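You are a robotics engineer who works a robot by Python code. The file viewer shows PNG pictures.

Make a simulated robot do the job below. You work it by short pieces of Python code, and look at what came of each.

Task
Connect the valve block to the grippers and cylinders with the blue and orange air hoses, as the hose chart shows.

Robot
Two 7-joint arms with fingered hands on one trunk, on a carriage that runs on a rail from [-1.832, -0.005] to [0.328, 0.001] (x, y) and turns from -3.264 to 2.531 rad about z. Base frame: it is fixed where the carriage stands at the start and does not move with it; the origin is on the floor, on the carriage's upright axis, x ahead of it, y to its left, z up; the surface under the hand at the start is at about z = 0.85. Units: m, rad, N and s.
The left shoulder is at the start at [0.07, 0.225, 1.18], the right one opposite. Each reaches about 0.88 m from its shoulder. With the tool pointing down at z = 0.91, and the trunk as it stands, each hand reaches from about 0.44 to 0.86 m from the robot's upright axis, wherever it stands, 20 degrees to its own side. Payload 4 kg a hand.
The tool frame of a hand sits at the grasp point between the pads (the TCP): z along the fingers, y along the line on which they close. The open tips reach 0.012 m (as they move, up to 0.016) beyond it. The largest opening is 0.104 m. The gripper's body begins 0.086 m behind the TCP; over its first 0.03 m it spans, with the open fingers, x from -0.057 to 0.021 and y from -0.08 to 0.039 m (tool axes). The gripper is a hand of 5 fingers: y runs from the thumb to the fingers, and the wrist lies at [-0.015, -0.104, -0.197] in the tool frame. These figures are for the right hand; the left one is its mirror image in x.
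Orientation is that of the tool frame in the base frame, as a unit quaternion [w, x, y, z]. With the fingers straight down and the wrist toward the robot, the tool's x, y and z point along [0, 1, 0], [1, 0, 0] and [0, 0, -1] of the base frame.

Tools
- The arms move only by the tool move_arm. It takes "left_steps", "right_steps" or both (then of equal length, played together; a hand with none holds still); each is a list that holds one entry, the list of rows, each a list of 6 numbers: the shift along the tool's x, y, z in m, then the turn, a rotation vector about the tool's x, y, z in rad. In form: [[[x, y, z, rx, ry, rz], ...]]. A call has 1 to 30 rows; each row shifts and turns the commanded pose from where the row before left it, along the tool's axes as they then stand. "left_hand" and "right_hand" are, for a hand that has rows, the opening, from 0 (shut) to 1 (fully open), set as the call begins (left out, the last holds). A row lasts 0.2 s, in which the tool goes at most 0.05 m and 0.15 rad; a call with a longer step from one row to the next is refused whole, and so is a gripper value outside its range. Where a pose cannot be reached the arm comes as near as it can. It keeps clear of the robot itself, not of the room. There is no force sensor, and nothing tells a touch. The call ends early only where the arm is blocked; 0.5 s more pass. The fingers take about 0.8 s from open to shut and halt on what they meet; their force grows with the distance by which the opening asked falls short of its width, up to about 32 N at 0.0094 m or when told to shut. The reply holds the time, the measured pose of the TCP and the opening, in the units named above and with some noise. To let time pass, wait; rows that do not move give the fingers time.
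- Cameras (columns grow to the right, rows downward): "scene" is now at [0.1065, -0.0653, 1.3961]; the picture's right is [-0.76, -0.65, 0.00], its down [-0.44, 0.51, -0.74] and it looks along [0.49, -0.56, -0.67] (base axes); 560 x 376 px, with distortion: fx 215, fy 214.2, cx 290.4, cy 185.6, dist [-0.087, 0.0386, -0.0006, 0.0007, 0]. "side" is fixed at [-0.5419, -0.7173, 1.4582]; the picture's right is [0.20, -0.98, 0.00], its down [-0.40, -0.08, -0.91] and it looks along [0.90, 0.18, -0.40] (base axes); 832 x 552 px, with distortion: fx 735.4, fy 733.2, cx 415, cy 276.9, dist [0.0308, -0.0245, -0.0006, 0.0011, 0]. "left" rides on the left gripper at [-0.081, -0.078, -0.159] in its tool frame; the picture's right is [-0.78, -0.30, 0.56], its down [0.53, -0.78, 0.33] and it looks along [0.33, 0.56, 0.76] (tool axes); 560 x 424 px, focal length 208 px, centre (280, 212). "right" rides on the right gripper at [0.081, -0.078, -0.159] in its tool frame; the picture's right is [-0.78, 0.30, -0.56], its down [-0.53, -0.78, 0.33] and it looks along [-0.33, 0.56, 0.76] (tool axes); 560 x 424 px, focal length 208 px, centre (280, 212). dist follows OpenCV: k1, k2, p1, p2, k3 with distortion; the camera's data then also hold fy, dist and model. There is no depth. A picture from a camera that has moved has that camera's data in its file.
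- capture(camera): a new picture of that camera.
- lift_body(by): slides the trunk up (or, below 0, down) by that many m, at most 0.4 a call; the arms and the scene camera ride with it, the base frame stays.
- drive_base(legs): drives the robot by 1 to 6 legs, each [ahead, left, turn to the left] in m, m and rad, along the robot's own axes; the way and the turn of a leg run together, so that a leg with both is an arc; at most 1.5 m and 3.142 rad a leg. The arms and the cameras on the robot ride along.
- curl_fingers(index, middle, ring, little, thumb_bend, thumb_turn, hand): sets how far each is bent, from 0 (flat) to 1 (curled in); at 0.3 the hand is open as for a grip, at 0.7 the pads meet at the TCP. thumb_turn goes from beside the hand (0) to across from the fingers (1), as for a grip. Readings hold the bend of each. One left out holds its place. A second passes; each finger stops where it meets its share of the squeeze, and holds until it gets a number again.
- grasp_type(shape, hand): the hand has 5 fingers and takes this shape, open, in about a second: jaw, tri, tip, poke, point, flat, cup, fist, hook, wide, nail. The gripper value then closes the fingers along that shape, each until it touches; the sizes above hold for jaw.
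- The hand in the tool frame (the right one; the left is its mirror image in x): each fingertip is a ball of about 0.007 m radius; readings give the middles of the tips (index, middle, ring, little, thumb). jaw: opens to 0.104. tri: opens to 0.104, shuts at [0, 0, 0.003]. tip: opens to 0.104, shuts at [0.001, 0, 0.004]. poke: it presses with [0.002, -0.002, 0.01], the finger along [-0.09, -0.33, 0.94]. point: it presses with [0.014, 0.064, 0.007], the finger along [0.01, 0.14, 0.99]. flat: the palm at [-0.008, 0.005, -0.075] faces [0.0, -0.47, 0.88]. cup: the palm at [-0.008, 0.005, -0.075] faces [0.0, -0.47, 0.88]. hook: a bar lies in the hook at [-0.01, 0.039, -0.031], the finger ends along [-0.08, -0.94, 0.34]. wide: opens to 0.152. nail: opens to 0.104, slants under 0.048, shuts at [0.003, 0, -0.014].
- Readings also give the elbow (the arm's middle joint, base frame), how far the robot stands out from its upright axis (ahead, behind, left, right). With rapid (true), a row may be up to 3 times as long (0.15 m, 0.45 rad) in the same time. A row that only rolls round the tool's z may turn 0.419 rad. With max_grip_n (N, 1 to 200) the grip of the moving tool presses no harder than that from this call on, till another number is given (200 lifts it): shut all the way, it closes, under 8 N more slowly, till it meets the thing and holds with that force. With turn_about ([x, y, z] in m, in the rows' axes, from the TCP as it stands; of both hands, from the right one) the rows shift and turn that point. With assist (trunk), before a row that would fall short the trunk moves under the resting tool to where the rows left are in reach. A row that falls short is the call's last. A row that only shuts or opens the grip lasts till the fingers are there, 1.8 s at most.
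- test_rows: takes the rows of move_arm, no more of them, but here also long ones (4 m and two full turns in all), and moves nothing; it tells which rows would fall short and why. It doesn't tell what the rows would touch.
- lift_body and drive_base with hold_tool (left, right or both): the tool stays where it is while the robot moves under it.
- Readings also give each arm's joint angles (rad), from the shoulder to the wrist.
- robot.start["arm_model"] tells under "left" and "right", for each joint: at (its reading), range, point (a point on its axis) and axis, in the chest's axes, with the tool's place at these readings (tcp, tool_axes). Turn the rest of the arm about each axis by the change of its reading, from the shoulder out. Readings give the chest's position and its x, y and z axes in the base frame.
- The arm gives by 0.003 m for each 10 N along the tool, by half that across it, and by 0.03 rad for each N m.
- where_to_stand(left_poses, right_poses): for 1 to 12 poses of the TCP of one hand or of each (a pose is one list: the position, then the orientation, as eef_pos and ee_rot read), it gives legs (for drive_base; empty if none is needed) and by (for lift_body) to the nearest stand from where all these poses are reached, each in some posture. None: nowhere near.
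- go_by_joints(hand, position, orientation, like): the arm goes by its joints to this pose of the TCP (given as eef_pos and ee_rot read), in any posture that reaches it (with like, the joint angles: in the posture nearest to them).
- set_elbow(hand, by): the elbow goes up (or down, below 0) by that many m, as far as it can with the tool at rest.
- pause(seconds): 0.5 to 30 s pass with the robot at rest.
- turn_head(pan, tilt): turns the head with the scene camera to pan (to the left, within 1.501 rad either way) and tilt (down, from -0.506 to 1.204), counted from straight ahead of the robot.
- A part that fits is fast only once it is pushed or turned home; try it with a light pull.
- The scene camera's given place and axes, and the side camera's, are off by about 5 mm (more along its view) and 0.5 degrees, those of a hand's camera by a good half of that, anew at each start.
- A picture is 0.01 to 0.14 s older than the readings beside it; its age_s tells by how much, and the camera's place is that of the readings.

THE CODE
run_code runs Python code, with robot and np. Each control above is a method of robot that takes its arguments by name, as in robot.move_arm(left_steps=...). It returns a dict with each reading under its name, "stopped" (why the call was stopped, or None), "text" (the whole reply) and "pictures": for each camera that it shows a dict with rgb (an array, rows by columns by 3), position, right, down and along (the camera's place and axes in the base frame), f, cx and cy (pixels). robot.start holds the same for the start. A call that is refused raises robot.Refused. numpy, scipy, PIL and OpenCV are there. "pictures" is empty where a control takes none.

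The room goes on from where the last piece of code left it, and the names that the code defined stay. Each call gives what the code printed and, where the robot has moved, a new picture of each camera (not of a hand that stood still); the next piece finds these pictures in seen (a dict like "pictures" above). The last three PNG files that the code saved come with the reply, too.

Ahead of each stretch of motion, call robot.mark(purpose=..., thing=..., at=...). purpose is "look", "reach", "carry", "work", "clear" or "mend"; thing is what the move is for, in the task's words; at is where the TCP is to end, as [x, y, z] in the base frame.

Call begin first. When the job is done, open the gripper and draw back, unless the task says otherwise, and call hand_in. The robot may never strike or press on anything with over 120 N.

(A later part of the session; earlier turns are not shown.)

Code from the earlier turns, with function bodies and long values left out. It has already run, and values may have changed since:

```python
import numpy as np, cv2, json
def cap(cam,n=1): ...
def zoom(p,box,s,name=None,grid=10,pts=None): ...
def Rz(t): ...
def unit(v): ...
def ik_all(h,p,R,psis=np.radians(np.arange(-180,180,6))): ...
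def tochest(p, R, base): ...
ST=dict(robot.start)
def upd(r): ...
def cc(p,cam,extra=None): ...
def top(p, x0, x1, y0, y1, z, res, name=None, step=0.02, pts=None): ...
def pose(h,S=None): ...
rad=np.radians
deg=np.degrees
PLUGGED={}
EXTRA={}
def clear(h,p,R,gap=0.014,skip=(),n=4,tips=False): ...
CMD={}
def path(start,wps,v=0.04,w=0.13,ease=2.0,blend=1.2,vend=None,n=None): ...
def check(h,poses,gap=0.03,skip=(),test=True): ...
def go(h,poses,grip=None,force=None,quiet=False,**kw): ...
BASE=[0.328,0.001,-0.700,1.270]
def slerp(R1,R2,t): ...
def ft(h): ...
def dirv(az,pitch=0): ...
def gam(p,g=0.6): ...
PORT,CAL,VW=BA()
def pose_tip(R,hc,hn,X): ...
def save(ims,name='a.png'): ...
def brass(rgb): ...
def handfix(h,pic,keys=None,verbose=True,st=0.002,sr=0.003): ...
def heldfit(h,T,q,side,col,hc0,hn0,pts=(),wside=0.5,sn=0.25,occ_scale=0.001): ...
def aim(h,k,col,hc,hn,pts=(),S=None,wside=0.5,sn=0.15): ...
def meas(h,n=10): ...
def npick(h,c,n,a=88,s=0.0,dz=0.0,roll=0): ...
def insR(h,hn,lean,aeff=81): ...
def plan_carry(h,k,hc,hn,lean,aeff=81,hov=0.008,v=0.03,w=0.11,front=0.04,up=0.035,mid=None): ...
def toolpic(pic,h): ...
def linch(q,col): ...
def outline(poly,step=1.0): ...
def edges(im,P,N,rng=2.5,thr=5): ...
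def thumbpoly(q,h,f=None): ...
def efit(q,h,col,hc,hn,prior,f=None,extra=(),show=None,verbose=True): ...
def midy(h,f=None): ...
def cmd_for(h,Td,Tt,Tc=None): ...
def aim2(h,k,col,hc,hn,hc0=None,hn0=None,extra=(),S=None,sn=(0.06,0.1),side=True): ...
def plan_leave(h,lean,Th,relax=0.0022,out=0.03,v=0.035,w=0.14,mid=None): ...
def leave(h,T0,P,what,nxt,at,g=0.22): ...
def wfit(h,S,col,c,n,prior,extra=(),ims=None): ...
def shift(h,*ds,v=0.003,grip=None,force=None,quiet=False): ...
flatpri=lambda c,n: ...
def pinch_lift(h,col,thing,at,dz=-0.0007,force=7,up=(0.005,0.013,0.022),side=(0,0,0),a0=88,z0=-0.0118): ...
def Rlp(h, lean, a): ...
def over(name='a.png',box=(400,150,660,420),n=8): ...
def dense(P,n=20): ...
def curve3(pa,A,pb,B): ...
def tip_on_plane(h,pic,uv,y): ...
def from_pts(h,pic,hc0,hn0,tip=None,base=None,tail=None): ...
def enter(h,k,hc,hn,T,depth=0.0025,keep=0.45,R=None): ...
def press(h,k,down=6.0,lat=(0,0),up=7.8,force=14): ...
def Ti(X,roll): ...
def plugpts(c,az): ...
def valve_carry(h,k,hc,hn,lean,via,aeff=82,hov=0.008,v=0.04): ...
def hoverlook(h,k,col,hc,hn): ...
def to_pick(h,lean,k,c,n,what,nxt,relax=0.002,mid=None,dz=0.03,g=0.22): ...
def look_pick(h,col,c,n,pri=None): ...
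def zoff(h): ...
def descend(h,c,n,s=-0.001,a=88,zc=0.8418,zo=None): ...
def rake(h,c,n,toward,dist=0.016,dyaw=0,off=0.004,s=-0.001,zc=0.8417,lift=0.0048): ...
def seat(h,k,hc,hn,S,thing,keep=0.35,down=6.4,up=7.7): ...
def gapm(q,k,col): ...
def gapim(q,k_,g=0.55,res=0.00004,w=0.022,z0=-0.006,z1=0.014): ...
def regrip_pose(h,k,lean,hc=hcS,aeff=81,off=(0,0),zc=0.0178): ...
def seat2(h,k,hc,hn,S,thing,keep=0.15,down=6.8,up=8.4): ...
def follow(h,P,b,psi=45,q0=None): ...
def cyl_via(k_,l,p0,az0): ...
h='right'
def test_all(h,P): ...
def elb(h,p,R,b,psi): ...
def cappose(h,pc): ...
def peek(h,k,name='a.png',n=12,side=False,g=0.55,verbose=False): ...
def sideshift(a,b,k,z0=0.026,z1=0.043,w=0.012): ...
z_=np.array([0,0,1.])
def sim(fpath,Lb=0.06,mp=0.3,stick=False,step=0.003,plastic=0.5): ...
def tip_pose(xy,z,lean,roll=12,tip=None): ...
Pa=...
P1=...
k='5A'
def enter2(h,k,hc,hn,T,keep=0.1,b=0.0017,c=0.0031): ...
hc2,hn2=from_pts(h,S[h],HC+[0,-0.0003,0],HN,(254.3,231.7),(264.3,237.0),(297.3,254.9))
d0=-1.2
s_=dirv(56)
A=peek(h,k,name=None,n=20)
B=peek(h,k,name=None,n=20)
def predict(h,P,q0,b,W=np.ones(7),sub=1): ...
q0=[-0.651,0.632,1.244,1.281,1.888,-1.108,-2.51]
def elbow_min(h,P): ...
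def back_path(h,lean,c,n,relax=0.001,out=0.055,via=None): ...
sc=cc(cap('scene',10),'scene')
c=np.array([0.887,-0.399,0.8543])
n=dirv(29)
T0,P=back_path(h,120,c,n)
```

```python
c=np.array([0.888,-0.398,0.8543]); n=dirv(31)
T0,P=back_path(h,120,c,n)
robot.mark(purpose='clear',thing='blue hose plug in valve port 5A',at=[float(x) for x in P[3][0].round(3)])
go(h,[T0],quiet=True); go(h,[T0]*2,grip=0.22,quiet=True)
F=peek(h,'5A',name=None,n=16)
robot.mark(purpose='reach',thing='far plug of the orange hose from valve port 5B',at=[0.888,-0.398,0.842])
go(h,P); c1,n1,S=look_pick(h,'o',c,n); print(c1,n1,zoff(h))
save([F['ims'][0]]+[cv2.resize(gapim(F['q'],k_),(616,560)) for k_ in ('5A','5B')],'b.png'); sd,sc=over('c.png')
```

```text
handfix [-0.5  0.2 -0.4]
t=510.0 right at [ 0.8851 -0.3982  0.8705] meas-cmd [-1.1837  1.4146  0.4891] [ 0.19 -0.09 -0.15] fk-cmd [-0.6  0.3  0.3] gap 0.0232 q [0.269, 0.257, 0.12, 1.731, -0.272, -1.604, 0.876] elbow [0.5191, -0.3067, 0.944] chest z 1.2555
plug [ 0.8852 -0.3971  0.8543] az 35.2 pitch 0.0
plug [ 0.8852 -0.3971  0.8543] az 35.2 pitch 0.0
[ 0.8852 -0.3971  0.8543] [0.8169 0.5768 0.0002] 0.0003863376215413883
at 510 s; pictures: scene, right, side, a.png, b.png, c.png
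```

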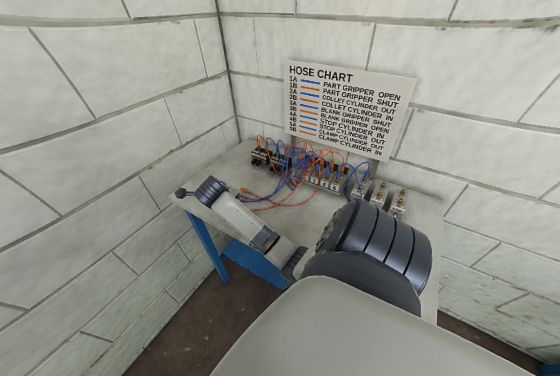

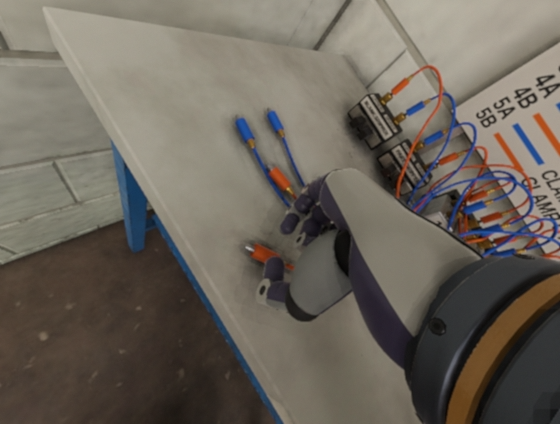

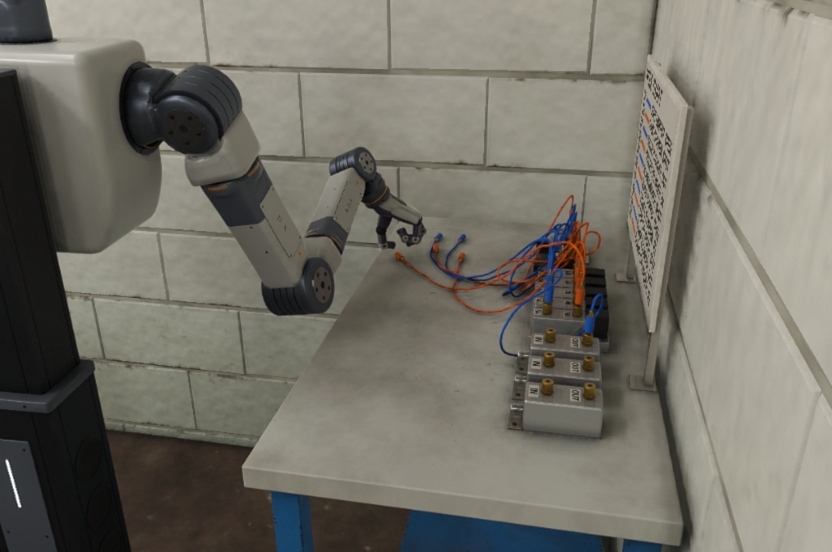

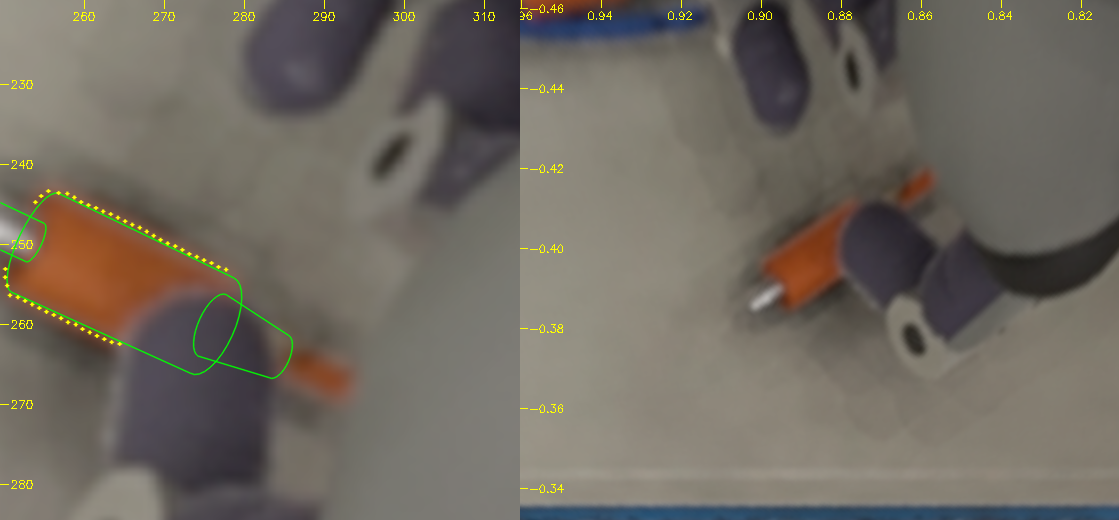

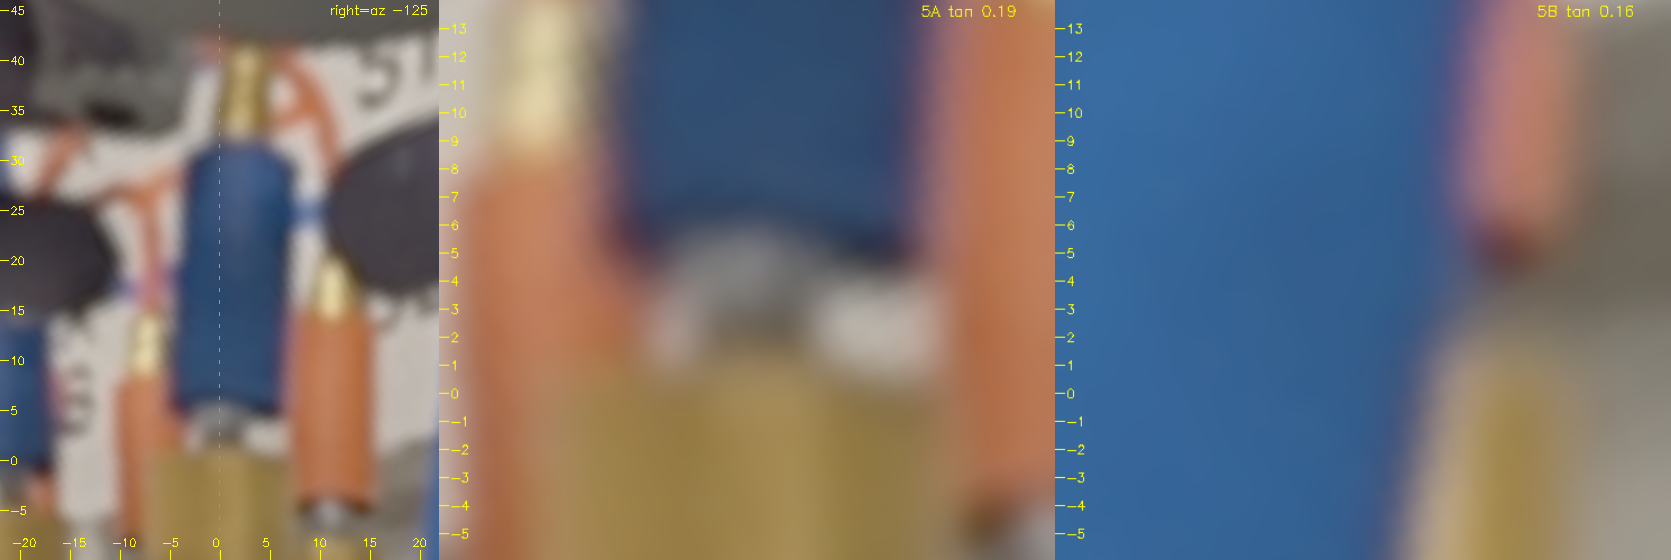

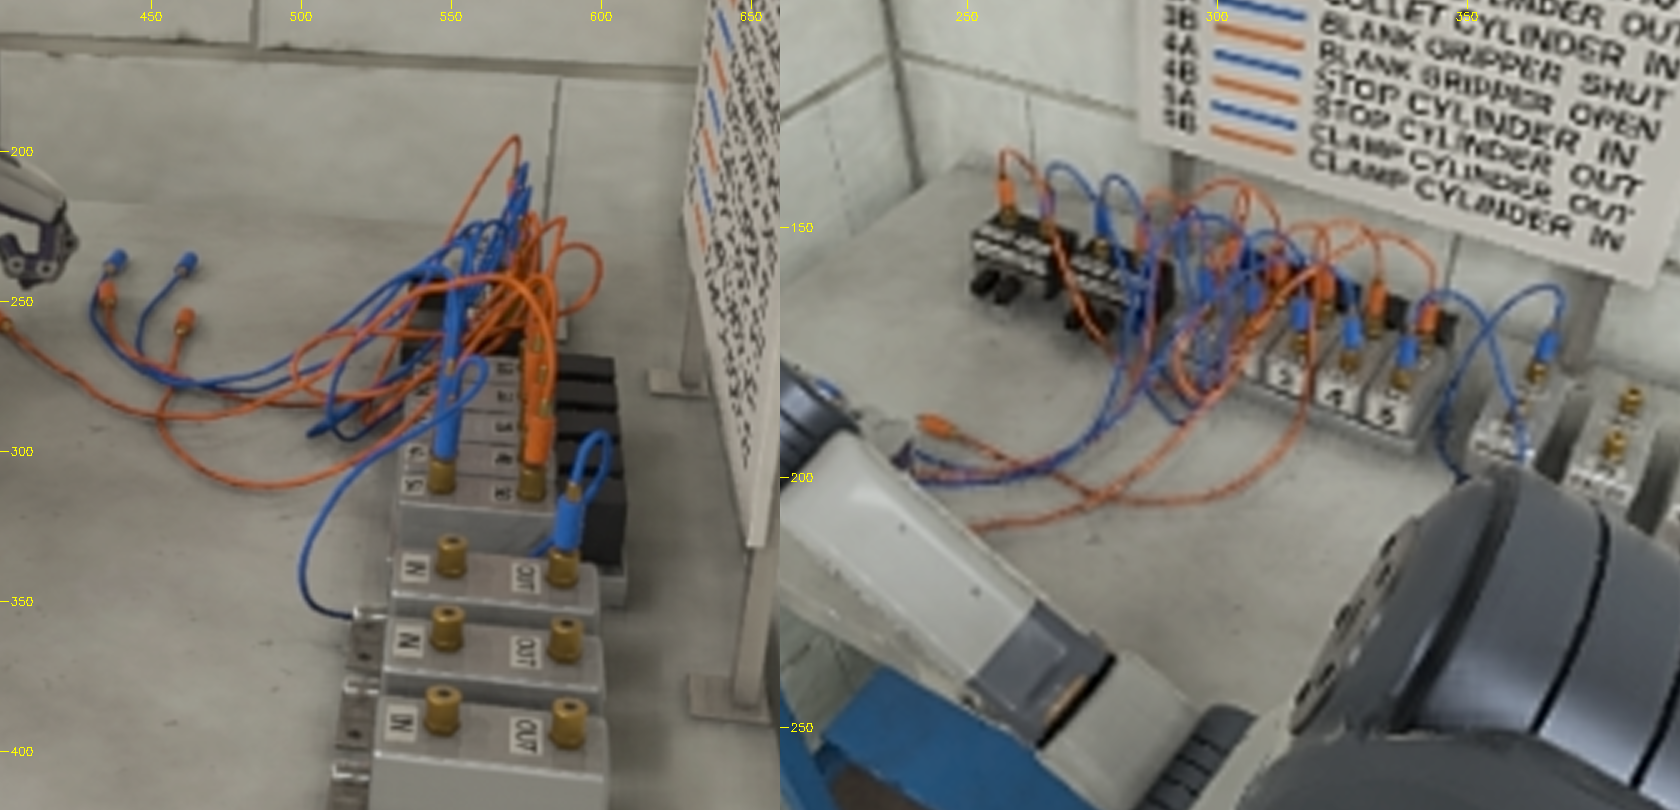

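```python
save([zoom(gam(sd,.75),(485,255,615,375),7,grid=10),zoom(gam(sc,.8),(325,150,385,210),14,grid=5)],'a.png')
```

```text
at 510 s; pictures: a.png
```

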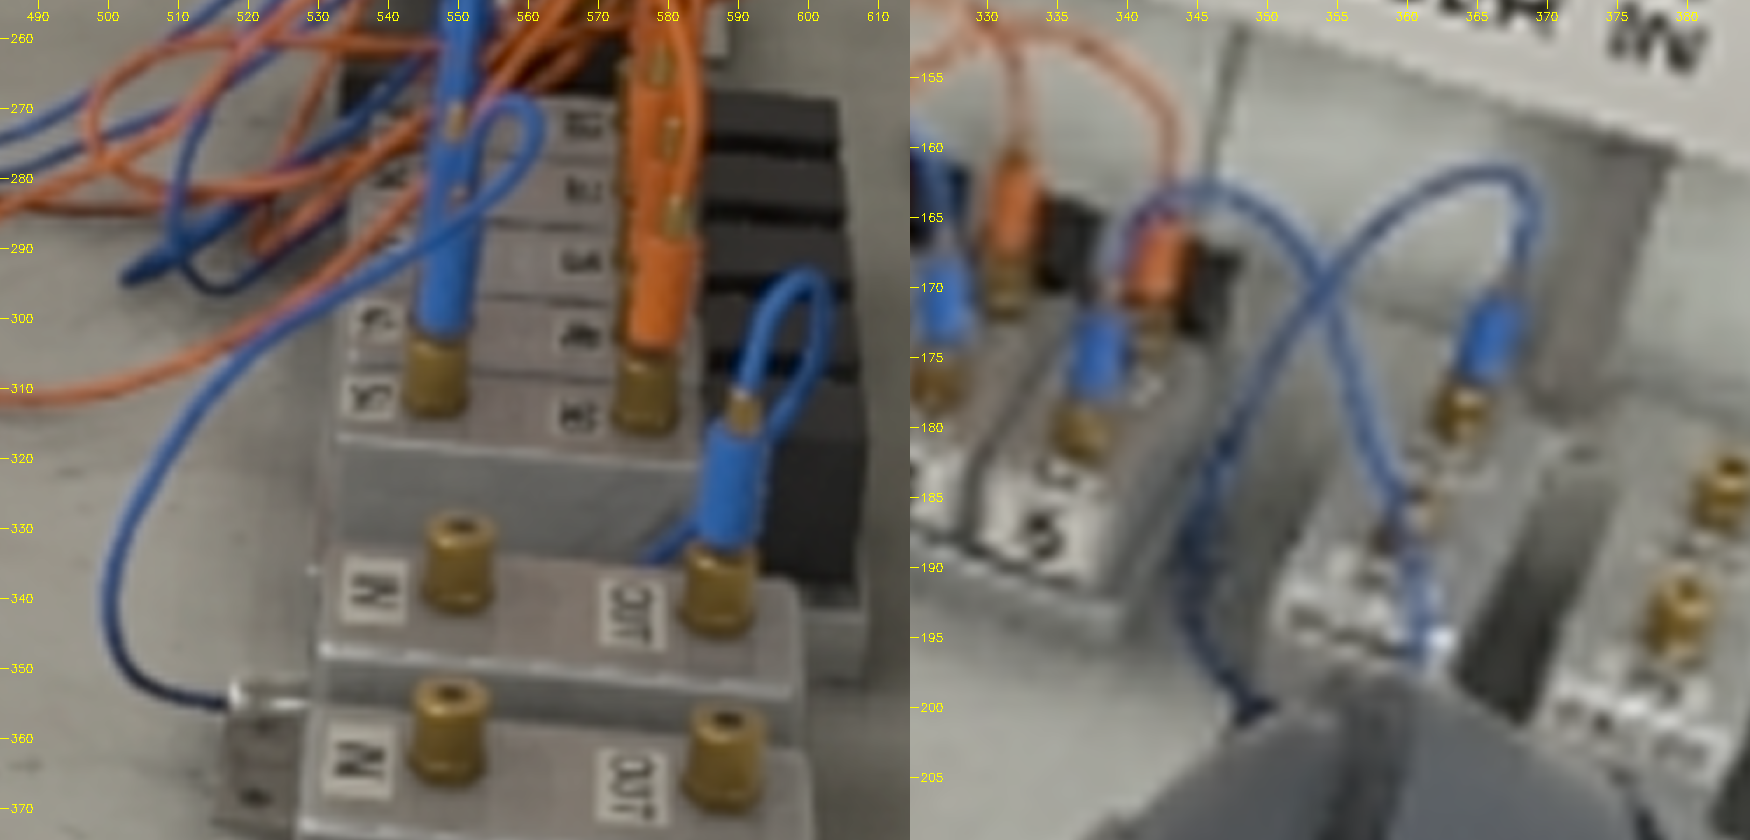

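```python
A_=[(553,273),(558,269),(561,274),(555,283),(545,290),(532,297),(519,306),(508,319),(501,334),(501,346),(507,353),(516,355)]
B_=[(339,170),(340,165.5),(343,163.3),(347,163.3),(351,165.5),(354,170),(356,176),(358.5,184),(360.5,190),(361,197),(360,202),(356,205),(351,203),(346,198),(344.5,190)]
curve3(sd,A_,sc,B_)
```

```text
(553, 273) [(np.float64(0.1), 12, [0.583, -0.721, 0.973]), (np.float64(0.3), 66, [0.538, -0.721, 0.993])]
(558, 269) [(np.float64(0.1), 25, [0.578, -0.729, 0.983]), (np.float64(0.1), 51, [0.553, -0.728, 0.994])]
(561, 274) [(np.float64(0.1), 19, [0.583, -0.734, 0.972]), (np.float64(0.0), 58, [0.547, -0.734, 0.988])]
(555, 283) [(np.float64(0.0), 1, [0.583, -0.726, 0.955]), (np.float64(0.0), 79, [0.529, -0.725, 0.98])]
(545, 290) [(np.float64(0.1), 98, [0.516, -0.711, 0.972])]
(532, 297) [(np.float64(0.3), 120, [0.503, -0.692, 0.965])]
(519, 306) [(np.float64(0.3), 145, [0.487, -0.674, 0.955])]
(508, 319) [(np.float64(0.4), 172, [0.473, -0.659, 0.938]), (np.float64(0.0), 285, [0.528, -0.656, 0.91])]
(501, 334) [(np.float64(0.4), 198, [0.466, -0.65, 0.915]), (np.float64(0.0), 255, [0.507, -0.647, 0.893])]
(501, 346) [(np.float64(0.2), 214, [0.47, -0.651, 0.891]), (np.float64(0.1), 234, [0.487, -0.65, 0.882])]
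(507, 353) [(np.float64(0.1), 217, [0.473, -0.66, 0.878]), (np.float64(0.1), 231, [0.485, -0.66, 0.871])]
(516, 355) [(np.float64(0.2), 206, [0.468, -0.675, 0.879]), (np.float64(0.2), 244, [0.5, -0.673, 0.86])]
at 510 s; pictures: none, as the robot has not moved
```

```python
LOOP=np.array([(0.578,-0.729,0.983),(0.553,-0.73,0.992),(0.529,-0.725,0.98),(0.516,-0.711,0.972),(0.503,-0.692,0.965),(0.487,-0.674,0.955),(0.473,-0.659,0.938),(0.466,-0.65,0.915),(0.47,-0.651,0.89),(0.485,-0.66,0.868)])
upd(robot.set_elbow(hand='right',by=0.05)); print(ST['right_elbow'],ST['right_joint angles'],((pose(h)[0]-CMD[h][0])*1e3).round(1))
c1,n1,S=look_pick(h,'o',c1,n1)
descend(h,c1,n1,zc=0.8414)
hc0,hn0,HC,HN=pinch_lift(h,'o','orange hose from 5B to CLAMP cylinder IN',PORT['C1i']+[0,0,0.025],dz=0,z0=-0.0118); print(HC,HN)
```

```text
[0.5156, -0.4117, 0.9948] [0.291, 0.623, -0.23, 1.73, 0.063, -1.644, 1.265] [-0.2  1.9 -0.8]
plug [ 0.8847 -0.3965  0.8543] az 35.6 pitch -0.0
plug [ 0.8847 -0.3965  0.8543] az 35.6 pitch -0.0
t=513.1 right at [ 0.8822 -0.399   0.8435] meas-cmd [-0.1285 -0.1624  2.0685] [ 0.05 -0.27  0.06] fk-cmd [-2.2  1.5  1.3] gap 0.0228 q [0.23, 0.632, -0.234, 1.712, 0.073, -1.525, 1.234] elbow [0.4961, -0.4167, 0.9924] chest z 1.2563
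t=514.5 right at [ 0.8821 -0.3991  0.843 ] meas-cmd [-0.2285 -0.2624  1.5685] [-0.1  -0.2   0.06] fk-cmd [-2.3  0.8  0.8] gap 0.0098 q [0.23, 0.632, -0.234, 1.71, 0.072, -1.524, 1.234] elbow [0.4961, -0.4167, 0.9924] chest z 1.2563
 tips idx [  4.5  10.5 -13.5] mid [ -8.1  -3.7 -51. ] thumb [  3.4 -13.2 -16.3] bend [0.75, 0.95, 0.98, 0.99, 0.5, 1.0]
 in hand mm [  5.6  -0.5 -12. ] n [ 0.999 -0.028  0.03 ] a 88.3 tip [ 28.1  -1.1 -11.3] fat [ 0.29 -0.27] pts 48 6 rms 0.2
t=515.6 right at [ 0.8802 -0.3987  0.8624] meas-cmd [-2.1285  0.1376 -1.0315] [ 0.01 -0.16  0.07] fk-cmd [-3.   1.1 -0.5] gap 0.0088 q [0.244, 0.644, -0.218, 1.754, 0.091, -1.578, 1.215] elbow [0.5008, -0.4187, 0.9942] chest z 1.2563
 tips idx [  4.5  10.5 -13.5] mid [ -8.3  -3.5 -57.8] thumb [  2.6 -12.9 -15.1] bend [0.75, 1.0, 1.0, 1.0, 0.5, 1.0]
 in hand mm [  5.6  -0.4 -11.6] n [ 0.998 -0.057 -0.002] a 90.1 tip [ 28.1  -1.7 -11.7] fat [ 0.07 -0.45] pts 48 5 rms 0.14
[ 0.0056 -0.0004 -0.0116] [ 0.9984 -0.0571 -0.0025]
at 516 s; pictures: scene, right, side, a.png
```

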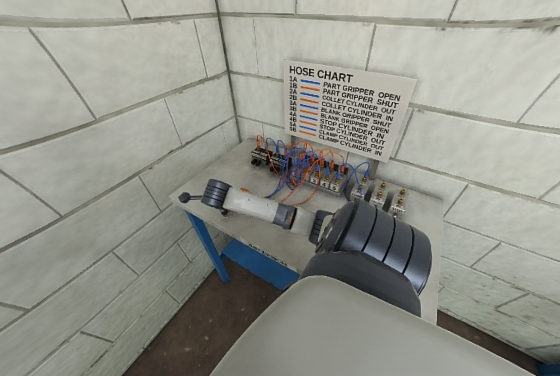

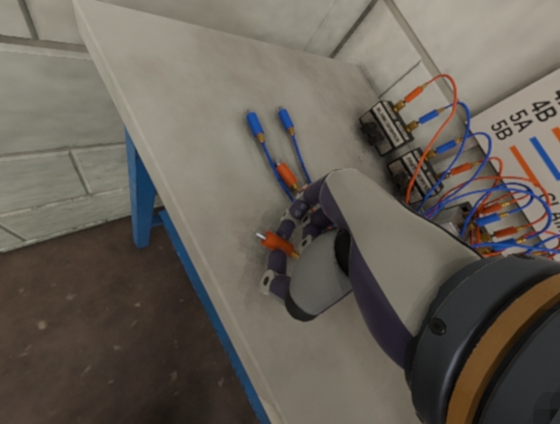

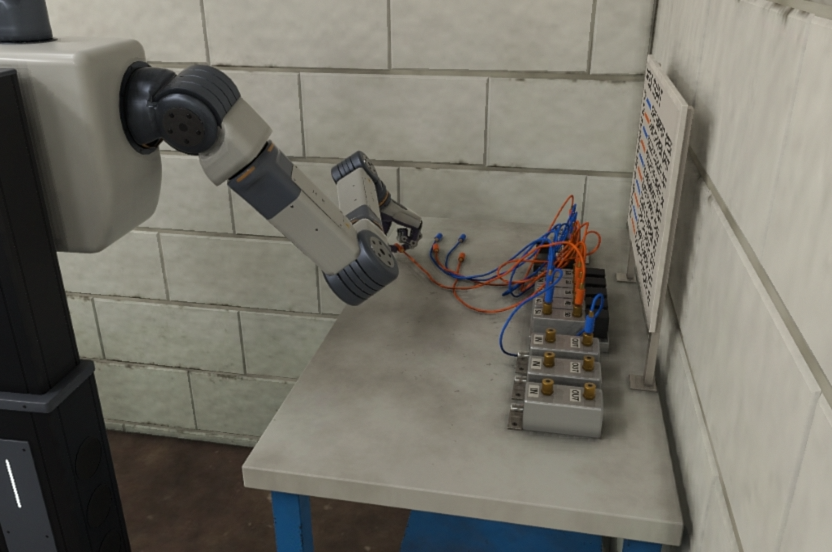

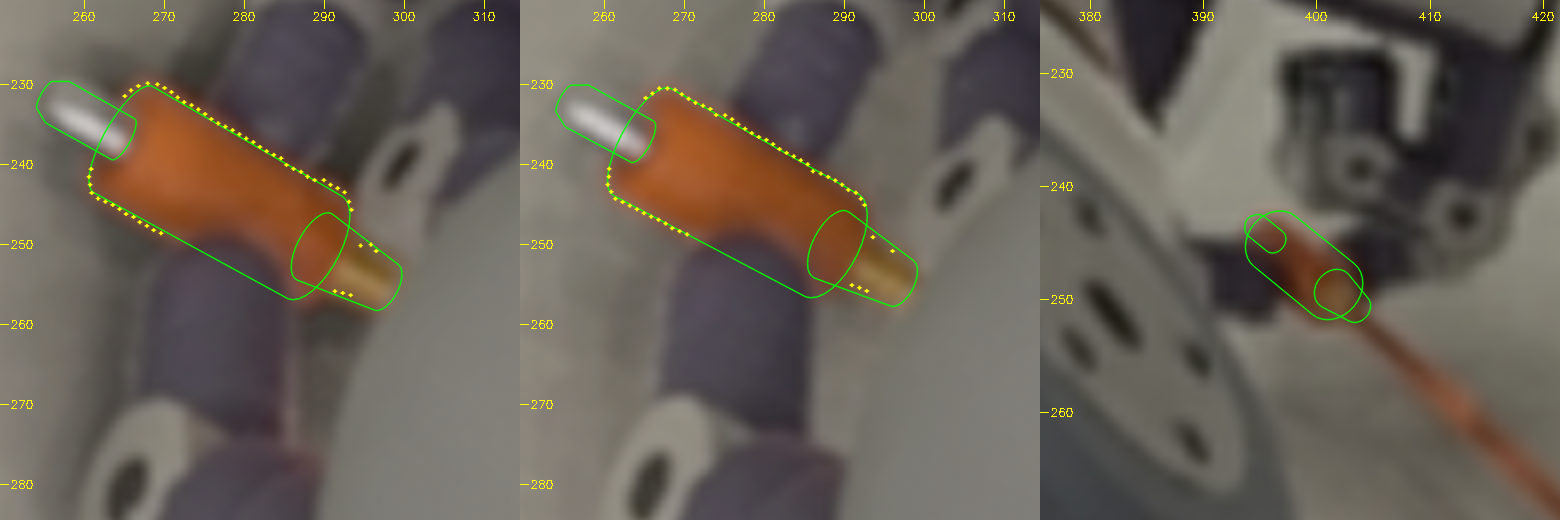

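```python
k='C1i'; HN=unit(np.array([HN[0],HN[1]*0.6,0.015]))
R1=insR(h,HN,110,81); T1=pose_tip(R1,HC,HN,PORT[k]+[0,0,0.008]); print('seat',clear(h,*pose_tip(R1,HC,HN,PORT[k]-[0,0,0.006]),0.022,skip=(k,)))
W=[(np.array([0.845,-0.425,0.93]),Rlp(h,48,4)),(np.array([0.735,-0.505,0.985]),Rlp(h,80,10)),(np.array([0.585,-0.595,1.03]),Rlp(h,104,30)),(np.array([0.455,-0.675,1.045]),Rlp(h,108,62)),(T1[0]+[-0.072,0.008,0.05],slerp(Rlp(h,108,62),R1,0.85)),(T1[0]+[-0.06,0,0.012],R1,0.02),(T1[0]+[-0.008,0,0.007],R1,0.018),(T1[0],R1,0.008)]
P=path(CMD[h],W,v=0.045,w=0.12); check(h,P,0.009,test=False); elbow_min(h,P); print(test_all(h,P)[:80])
EXTRA['loop']=(dense3(LOOP) if 'dense3' in globals() else np.vstack([np.linspace(a,b,4) for a,b in zip(LOOP[:-1],LOOP[1:])]),0.002)
print([(i,[x for x in clear(h,a,b,0.009,(),30) if x[1]=='loop'][0][0::2]) for i,(a,b) in enumerate(P) if i>14]); del EXTRA['loop']
```

```text
seat [(0.009, 'table', 'cam'), (0.023, 'C2i', 'thumb'), (0.0318, 'C1', 'index'), (0.0345, 'C2', 'thumb')]
27 rows; clearance [((0.023, 'table', 'cam'), 26), ((0.0243, 'table', 'cam'), 25), ((0.0278, 'table', 'cam'), 24)]
elbow [(np.float64(0.95), 26, [0.27, -0.28], 'none', 0, 'end psi', 32, 'q7', np.float64(-2.67)), (np.float64(0.95), 26, [0.27, -0.28], 'none', 0, 'end psi', 32, 'q7', np.float64(-2.67))]
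every row is in reach
right fingertips at the last pose, as now bent (base frame
[(15, (0.0891, 'index')), (16, (0.0846, 'index')), (17, (0.0736, 'index')), (18, (0.0589, 'index')), (19, (0.0438, 'index')), (20, (0.0292, 'index')), (21, (0.0158, 'index')), (22, (0.0022, 'index')), (23, (-0.009, 'index')), (24, (-0.0054, 'mid')), (25, (-0.0076, 'mid')), (26, (-0.0076, 'mid'))]
at 516 s; pictures: scene, side
```

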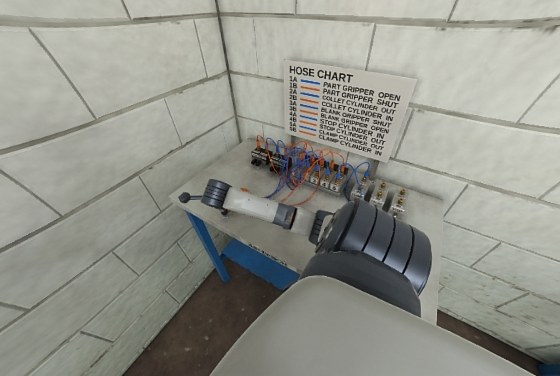

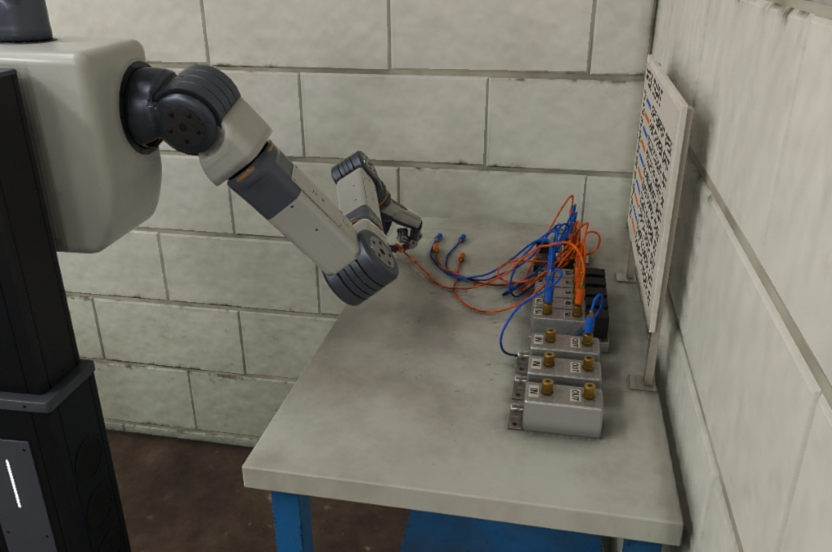

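```python
import inspect
for T in P: print(T[0].round(4), deg(np.arctan2((T[1]@HN)[1],(T[1]@HN)[0])).round(), (T[1]@HN).round(2))
print(CMD[h][0]); print(PLUGGED); sd,sc=over(box=(380,130,832,552))
```

```text
[ 0.8778 -0.402   0.8715] 39.0 [0.78 0.63 0.01]
[ 0.8645 -0.4114  0.8953] 43.0 [ 0.73  0.69 -0.03]
[ 0.8448 -0.4253  0.9235] 50.0 [ 0.64  0.76 -0.08]
[ 0.8233 -0.4408  0.9408] 56.0 [ 0.55  0.83 -0.11]
[ 0.8005 -0.4573  0.9522] 63.0 [ 0.45  0.88 -0.13]
[ 0.7778 -0.4739  0.9636] 69.0 [ 0.35  0.93 -0.15]
[ 0.7544 -0.4908  0.9752] 76.0 [ 0.23  0.96 -0.17]
[ 0.7285 -0.5083  0.9861] 82.0 [ 0.13  0.97 -0.21]
[ 0.6979 -0.5273  0.9961] 88.0 [ 0.04  0.96 -0.27]
[ 0.6655 -0.5467  1.0059] 93.0 [-0.05  0.94 -0.34]
[ 0.6323 -0.5666  1.0158] 98.0 [-0.13  0.9  -0.42]
[ 0.6003 -0.5858  1.025 ] 103.0 [-0.2   0.85 -0.49]
[ 0.5706 -0.6039  1.0313] 106.0 [-0.23  0.79 -0.57]
[ 0.5431 -0.6208  1.0348] 108.0 [-0.23  0.72 -0.66]
[ 0.5154 -0.6378  1.038 ] 109.0 [-0.22  0.63 -0.74]
[ 0.4882 -0.6545  1.0412] 110.0 [-0.2   0.54 -0.82]
[ 0.4633 -0.6722  1.0409] 111.0 [-0.18  0.45 -0.88]
[ 0.4449 -0.693   1.0306] 112.0 [-0.14  0.35 -0.93]
[ 0.4319 -0.7155  1.0125] 112.0 [-0.1   0.25 -0.96]
[ 0.4271 -0.7301  0.9943] 111.0 [-0.07  0.18 -0.98]
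[ 0.4312 -0.7358  0.9765] 110.0 [-0.06  0.15 -0.99]
[ 0.4418 -0.7381  0.9649] 110.0 [-0.05  0.14 -0.99]
[ 0.4579 -0.7385  0.9611] 110.0 [-0.05  0.13 -0.99]
[ 0.4753 -0.7385  0.9593] 110.0 [-0.05  0.13 -0.99]
[ 0.4878 -0.7385  0.9561] 110.0 [-0.05  0.13 -0.99]
[ 0.4934 -0.7385  0.9526] 110.0 [-0.05  0.13 -0.99]
[ 0.4949 -0.7385  0.9513] 110.0 [-0.05  0.13 -0.99]
[ 0.8823 -0.3988  0.8634]
{'G2b': 'o', 'G2a': 'b', 'G1b': 'b', 'G1a': 'o', '1B': 'o', '1A': 'b', '2B': 'o', '2A': 'b', '3B': 'o', '3A': 'b', '4B': 'o', '4A': 'b', '5B': 'o', 'C1o': 'b', '5A': 'b'}
at 516 s; pictures: none, as the robot has not moved
```

View /workdir/runs/start0/a.png

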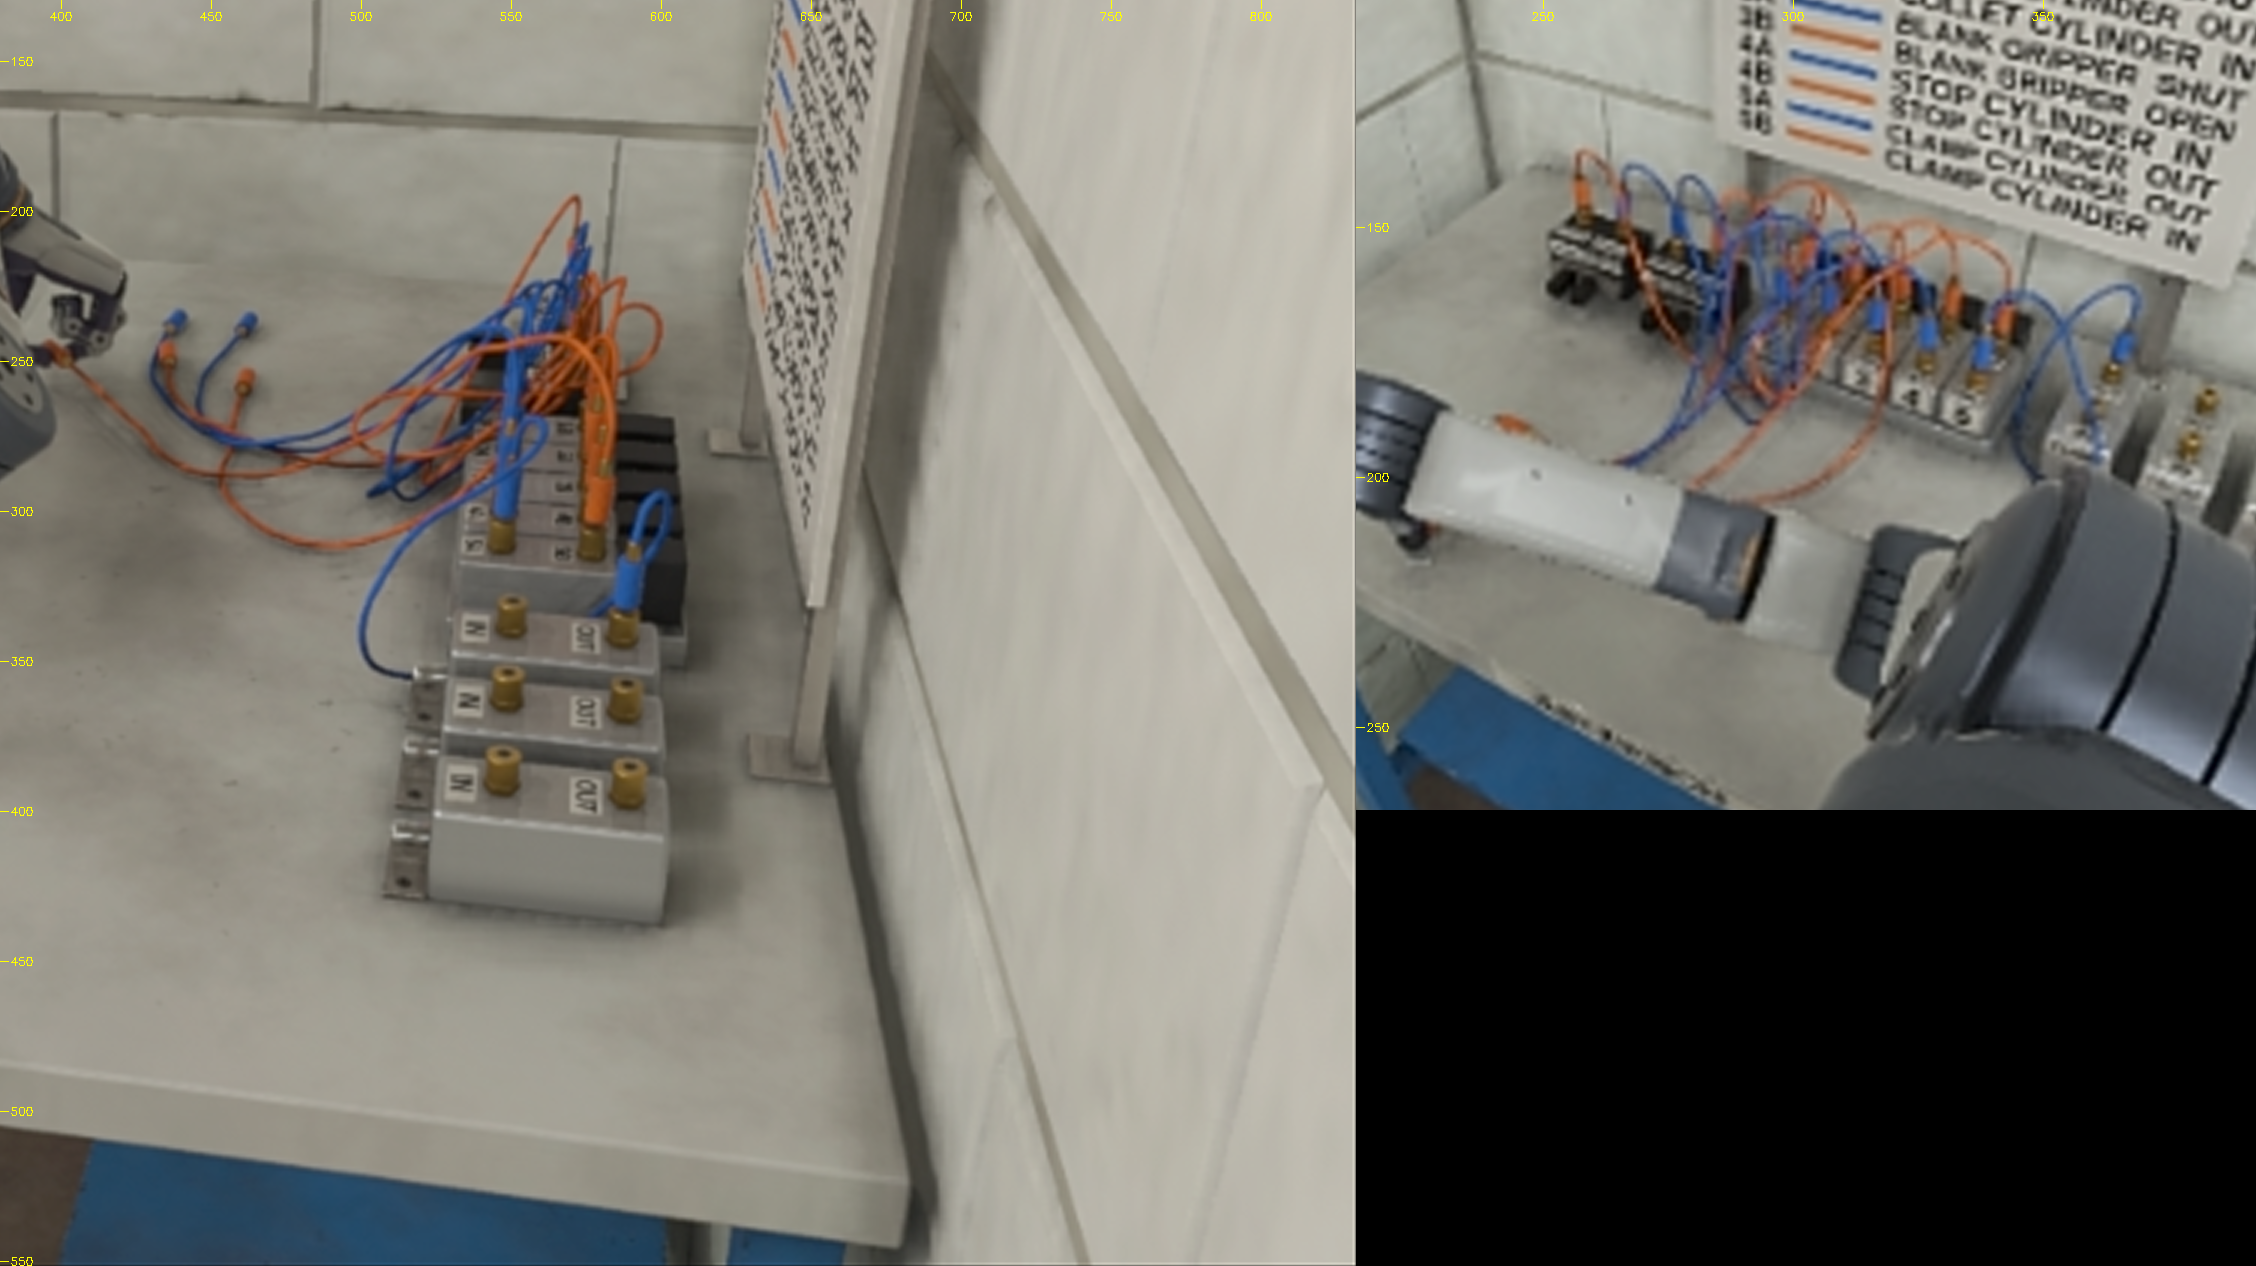

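```python
robot.mark(purpose='carry',thing='orange hose plug (5B to CLAMP CYLINDER IN)',at=[0.495,-0.7385,0.951])
r=go(h,P[:15],grip=0,force=8)
sd,sc=over(box=(380,100,720,440))
```

```text
t=519.2 right at [ 0.5154 -0.6381  1.0352] meas-cmd [-0.016  -0.2791 -2.8289] [0.08 0.24 0.02] fk-cmd [-0.3 -0.7 -2. ] gap 0.008 q [-0.817, 0.26, 1.489, 2.227, 1.244, -1.117, -1.288] elbow [0.1794, -0.3376, 1.0339] chest z 1.2548
at 520 s; pictures: scene, right, side, a.png
```

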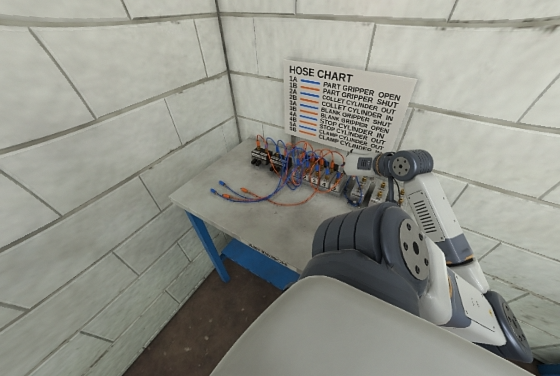

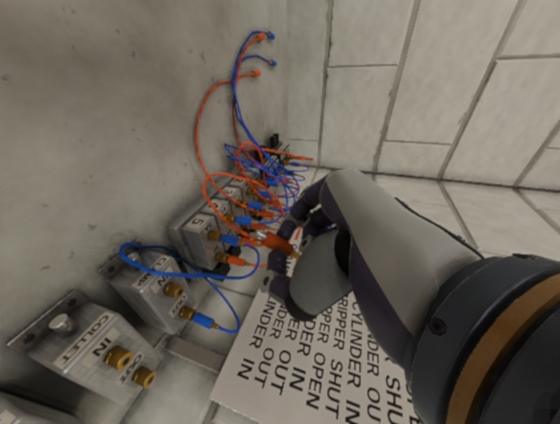

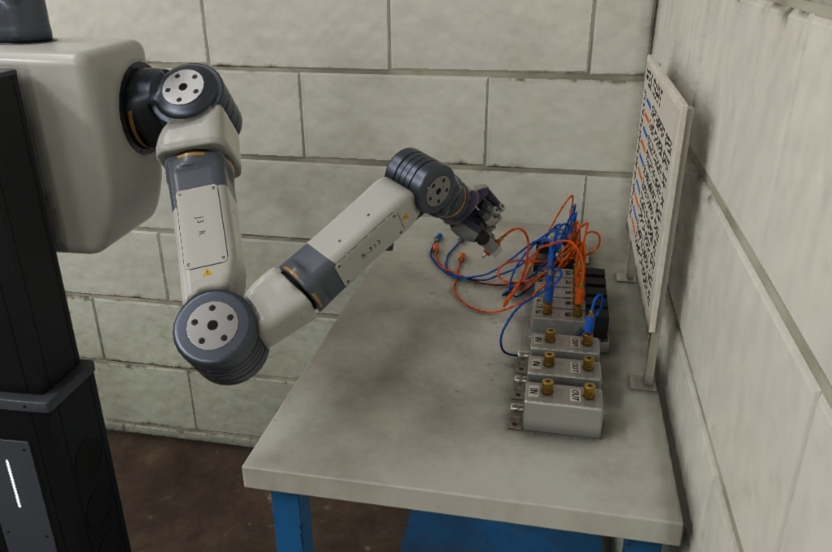

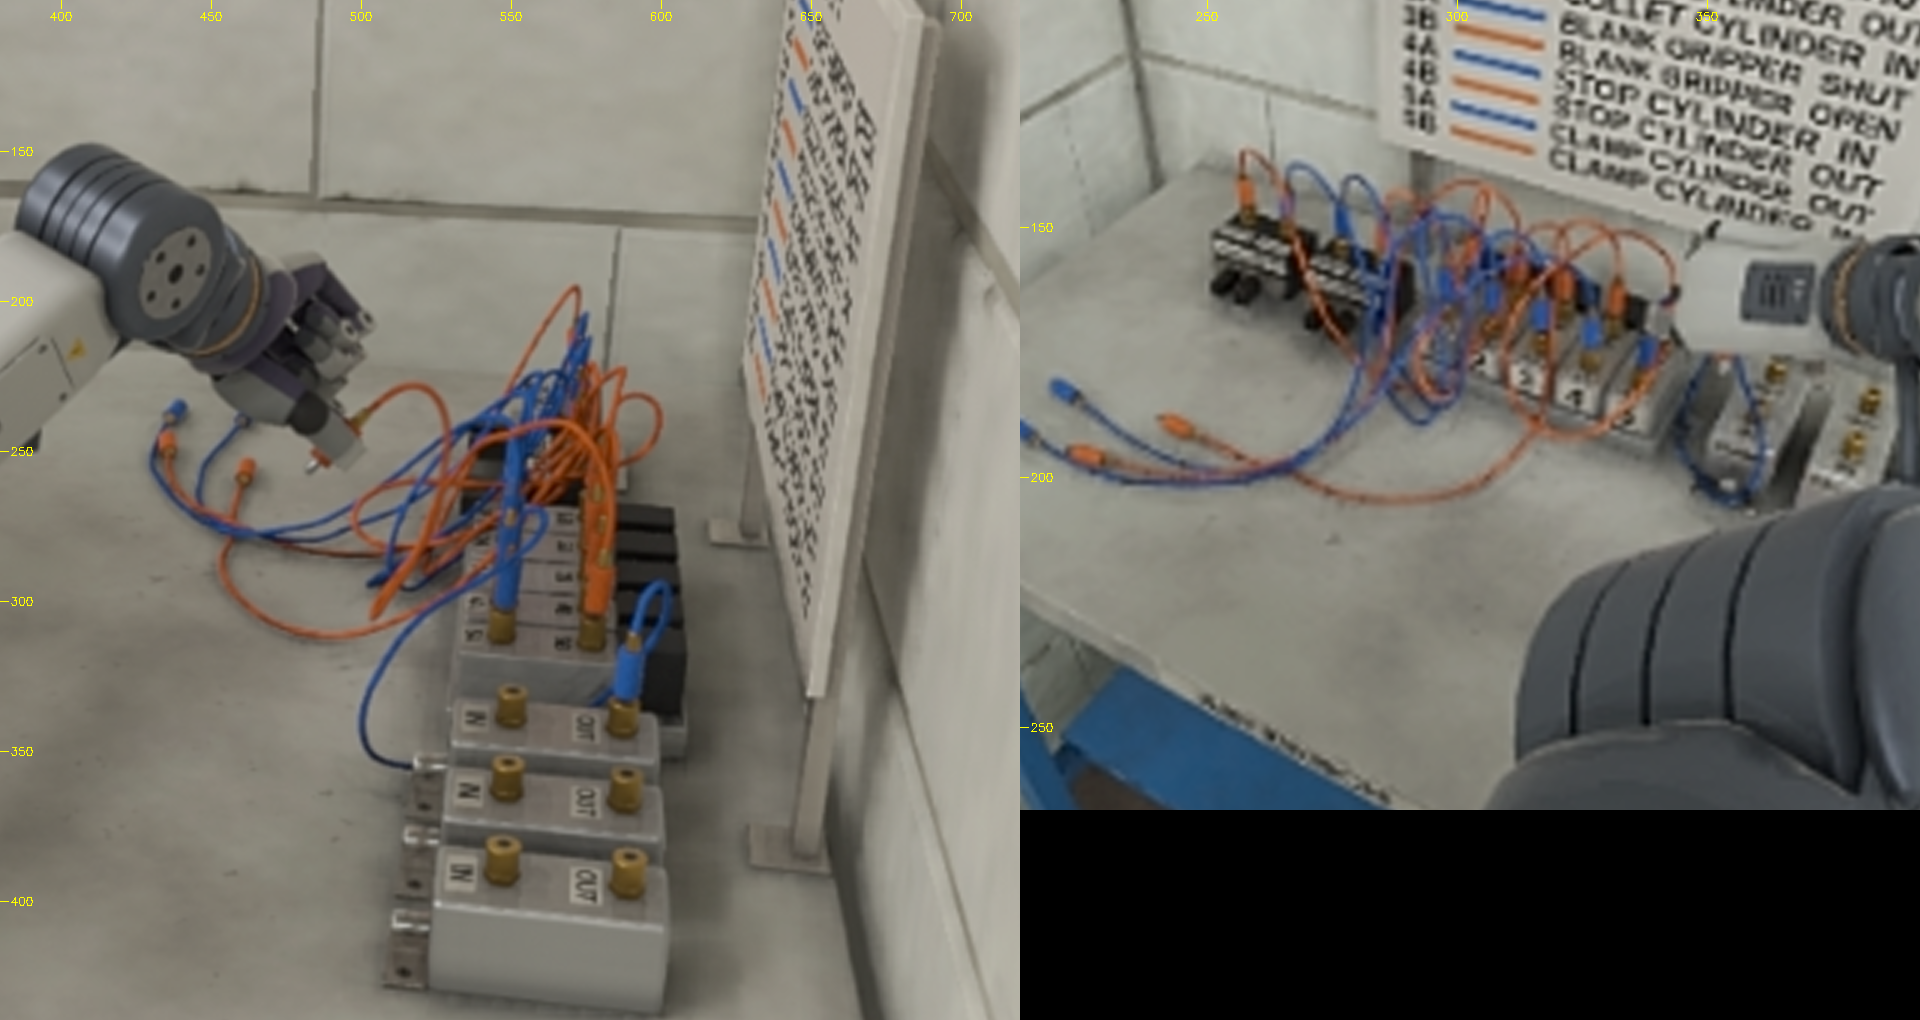

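```python
r=go(h,P[15:],grip=0,force=8)
S=hoverlook(h,k,'o',HC,HN); print(zoff(h))
```

```text
t=522.7 right at [ 0.4938 -0.7394  0.9505] meas-cmd [-1.0971 -0.859  -0.8311] [ 0.27  0.01 -0.02] fk-cmd [-1.   0.3 -1.4] gap 0.0079 q [-0.424, 0.101, 1.506, 1.716, 1.681, -0.845, -2.649] elbow [0.2726, -0.2819, 0.9493] chest z 1.2548
handfix [-1.5 -0.1 -1.8] [-0.07  0.33 -0.05] [('3A', [-0.2, 0.1]), ('4B', [0.2, 0.2]), ('5B', [-0.3, -0.4]), ('C1i', [-1.1, -0.4]), ('C1o', [-0.0, -0.2]), ('C2i', [0.2, 0.2]), ('C2o', [0.5, 0.3])]
 in hand mm [  3.5  -0.3 -11.6] n [ 0.993 -0.043 -0.108] a 96.2 tip [ 25.9  -1.3 -14. ] fat [-0.31 -0.3 ] pts 43 4 rms 0.41
 fit tip px [258.3 231.8]
-0.0011035289183672914
at 523 s; pictures: scene, right, side, a.png
```

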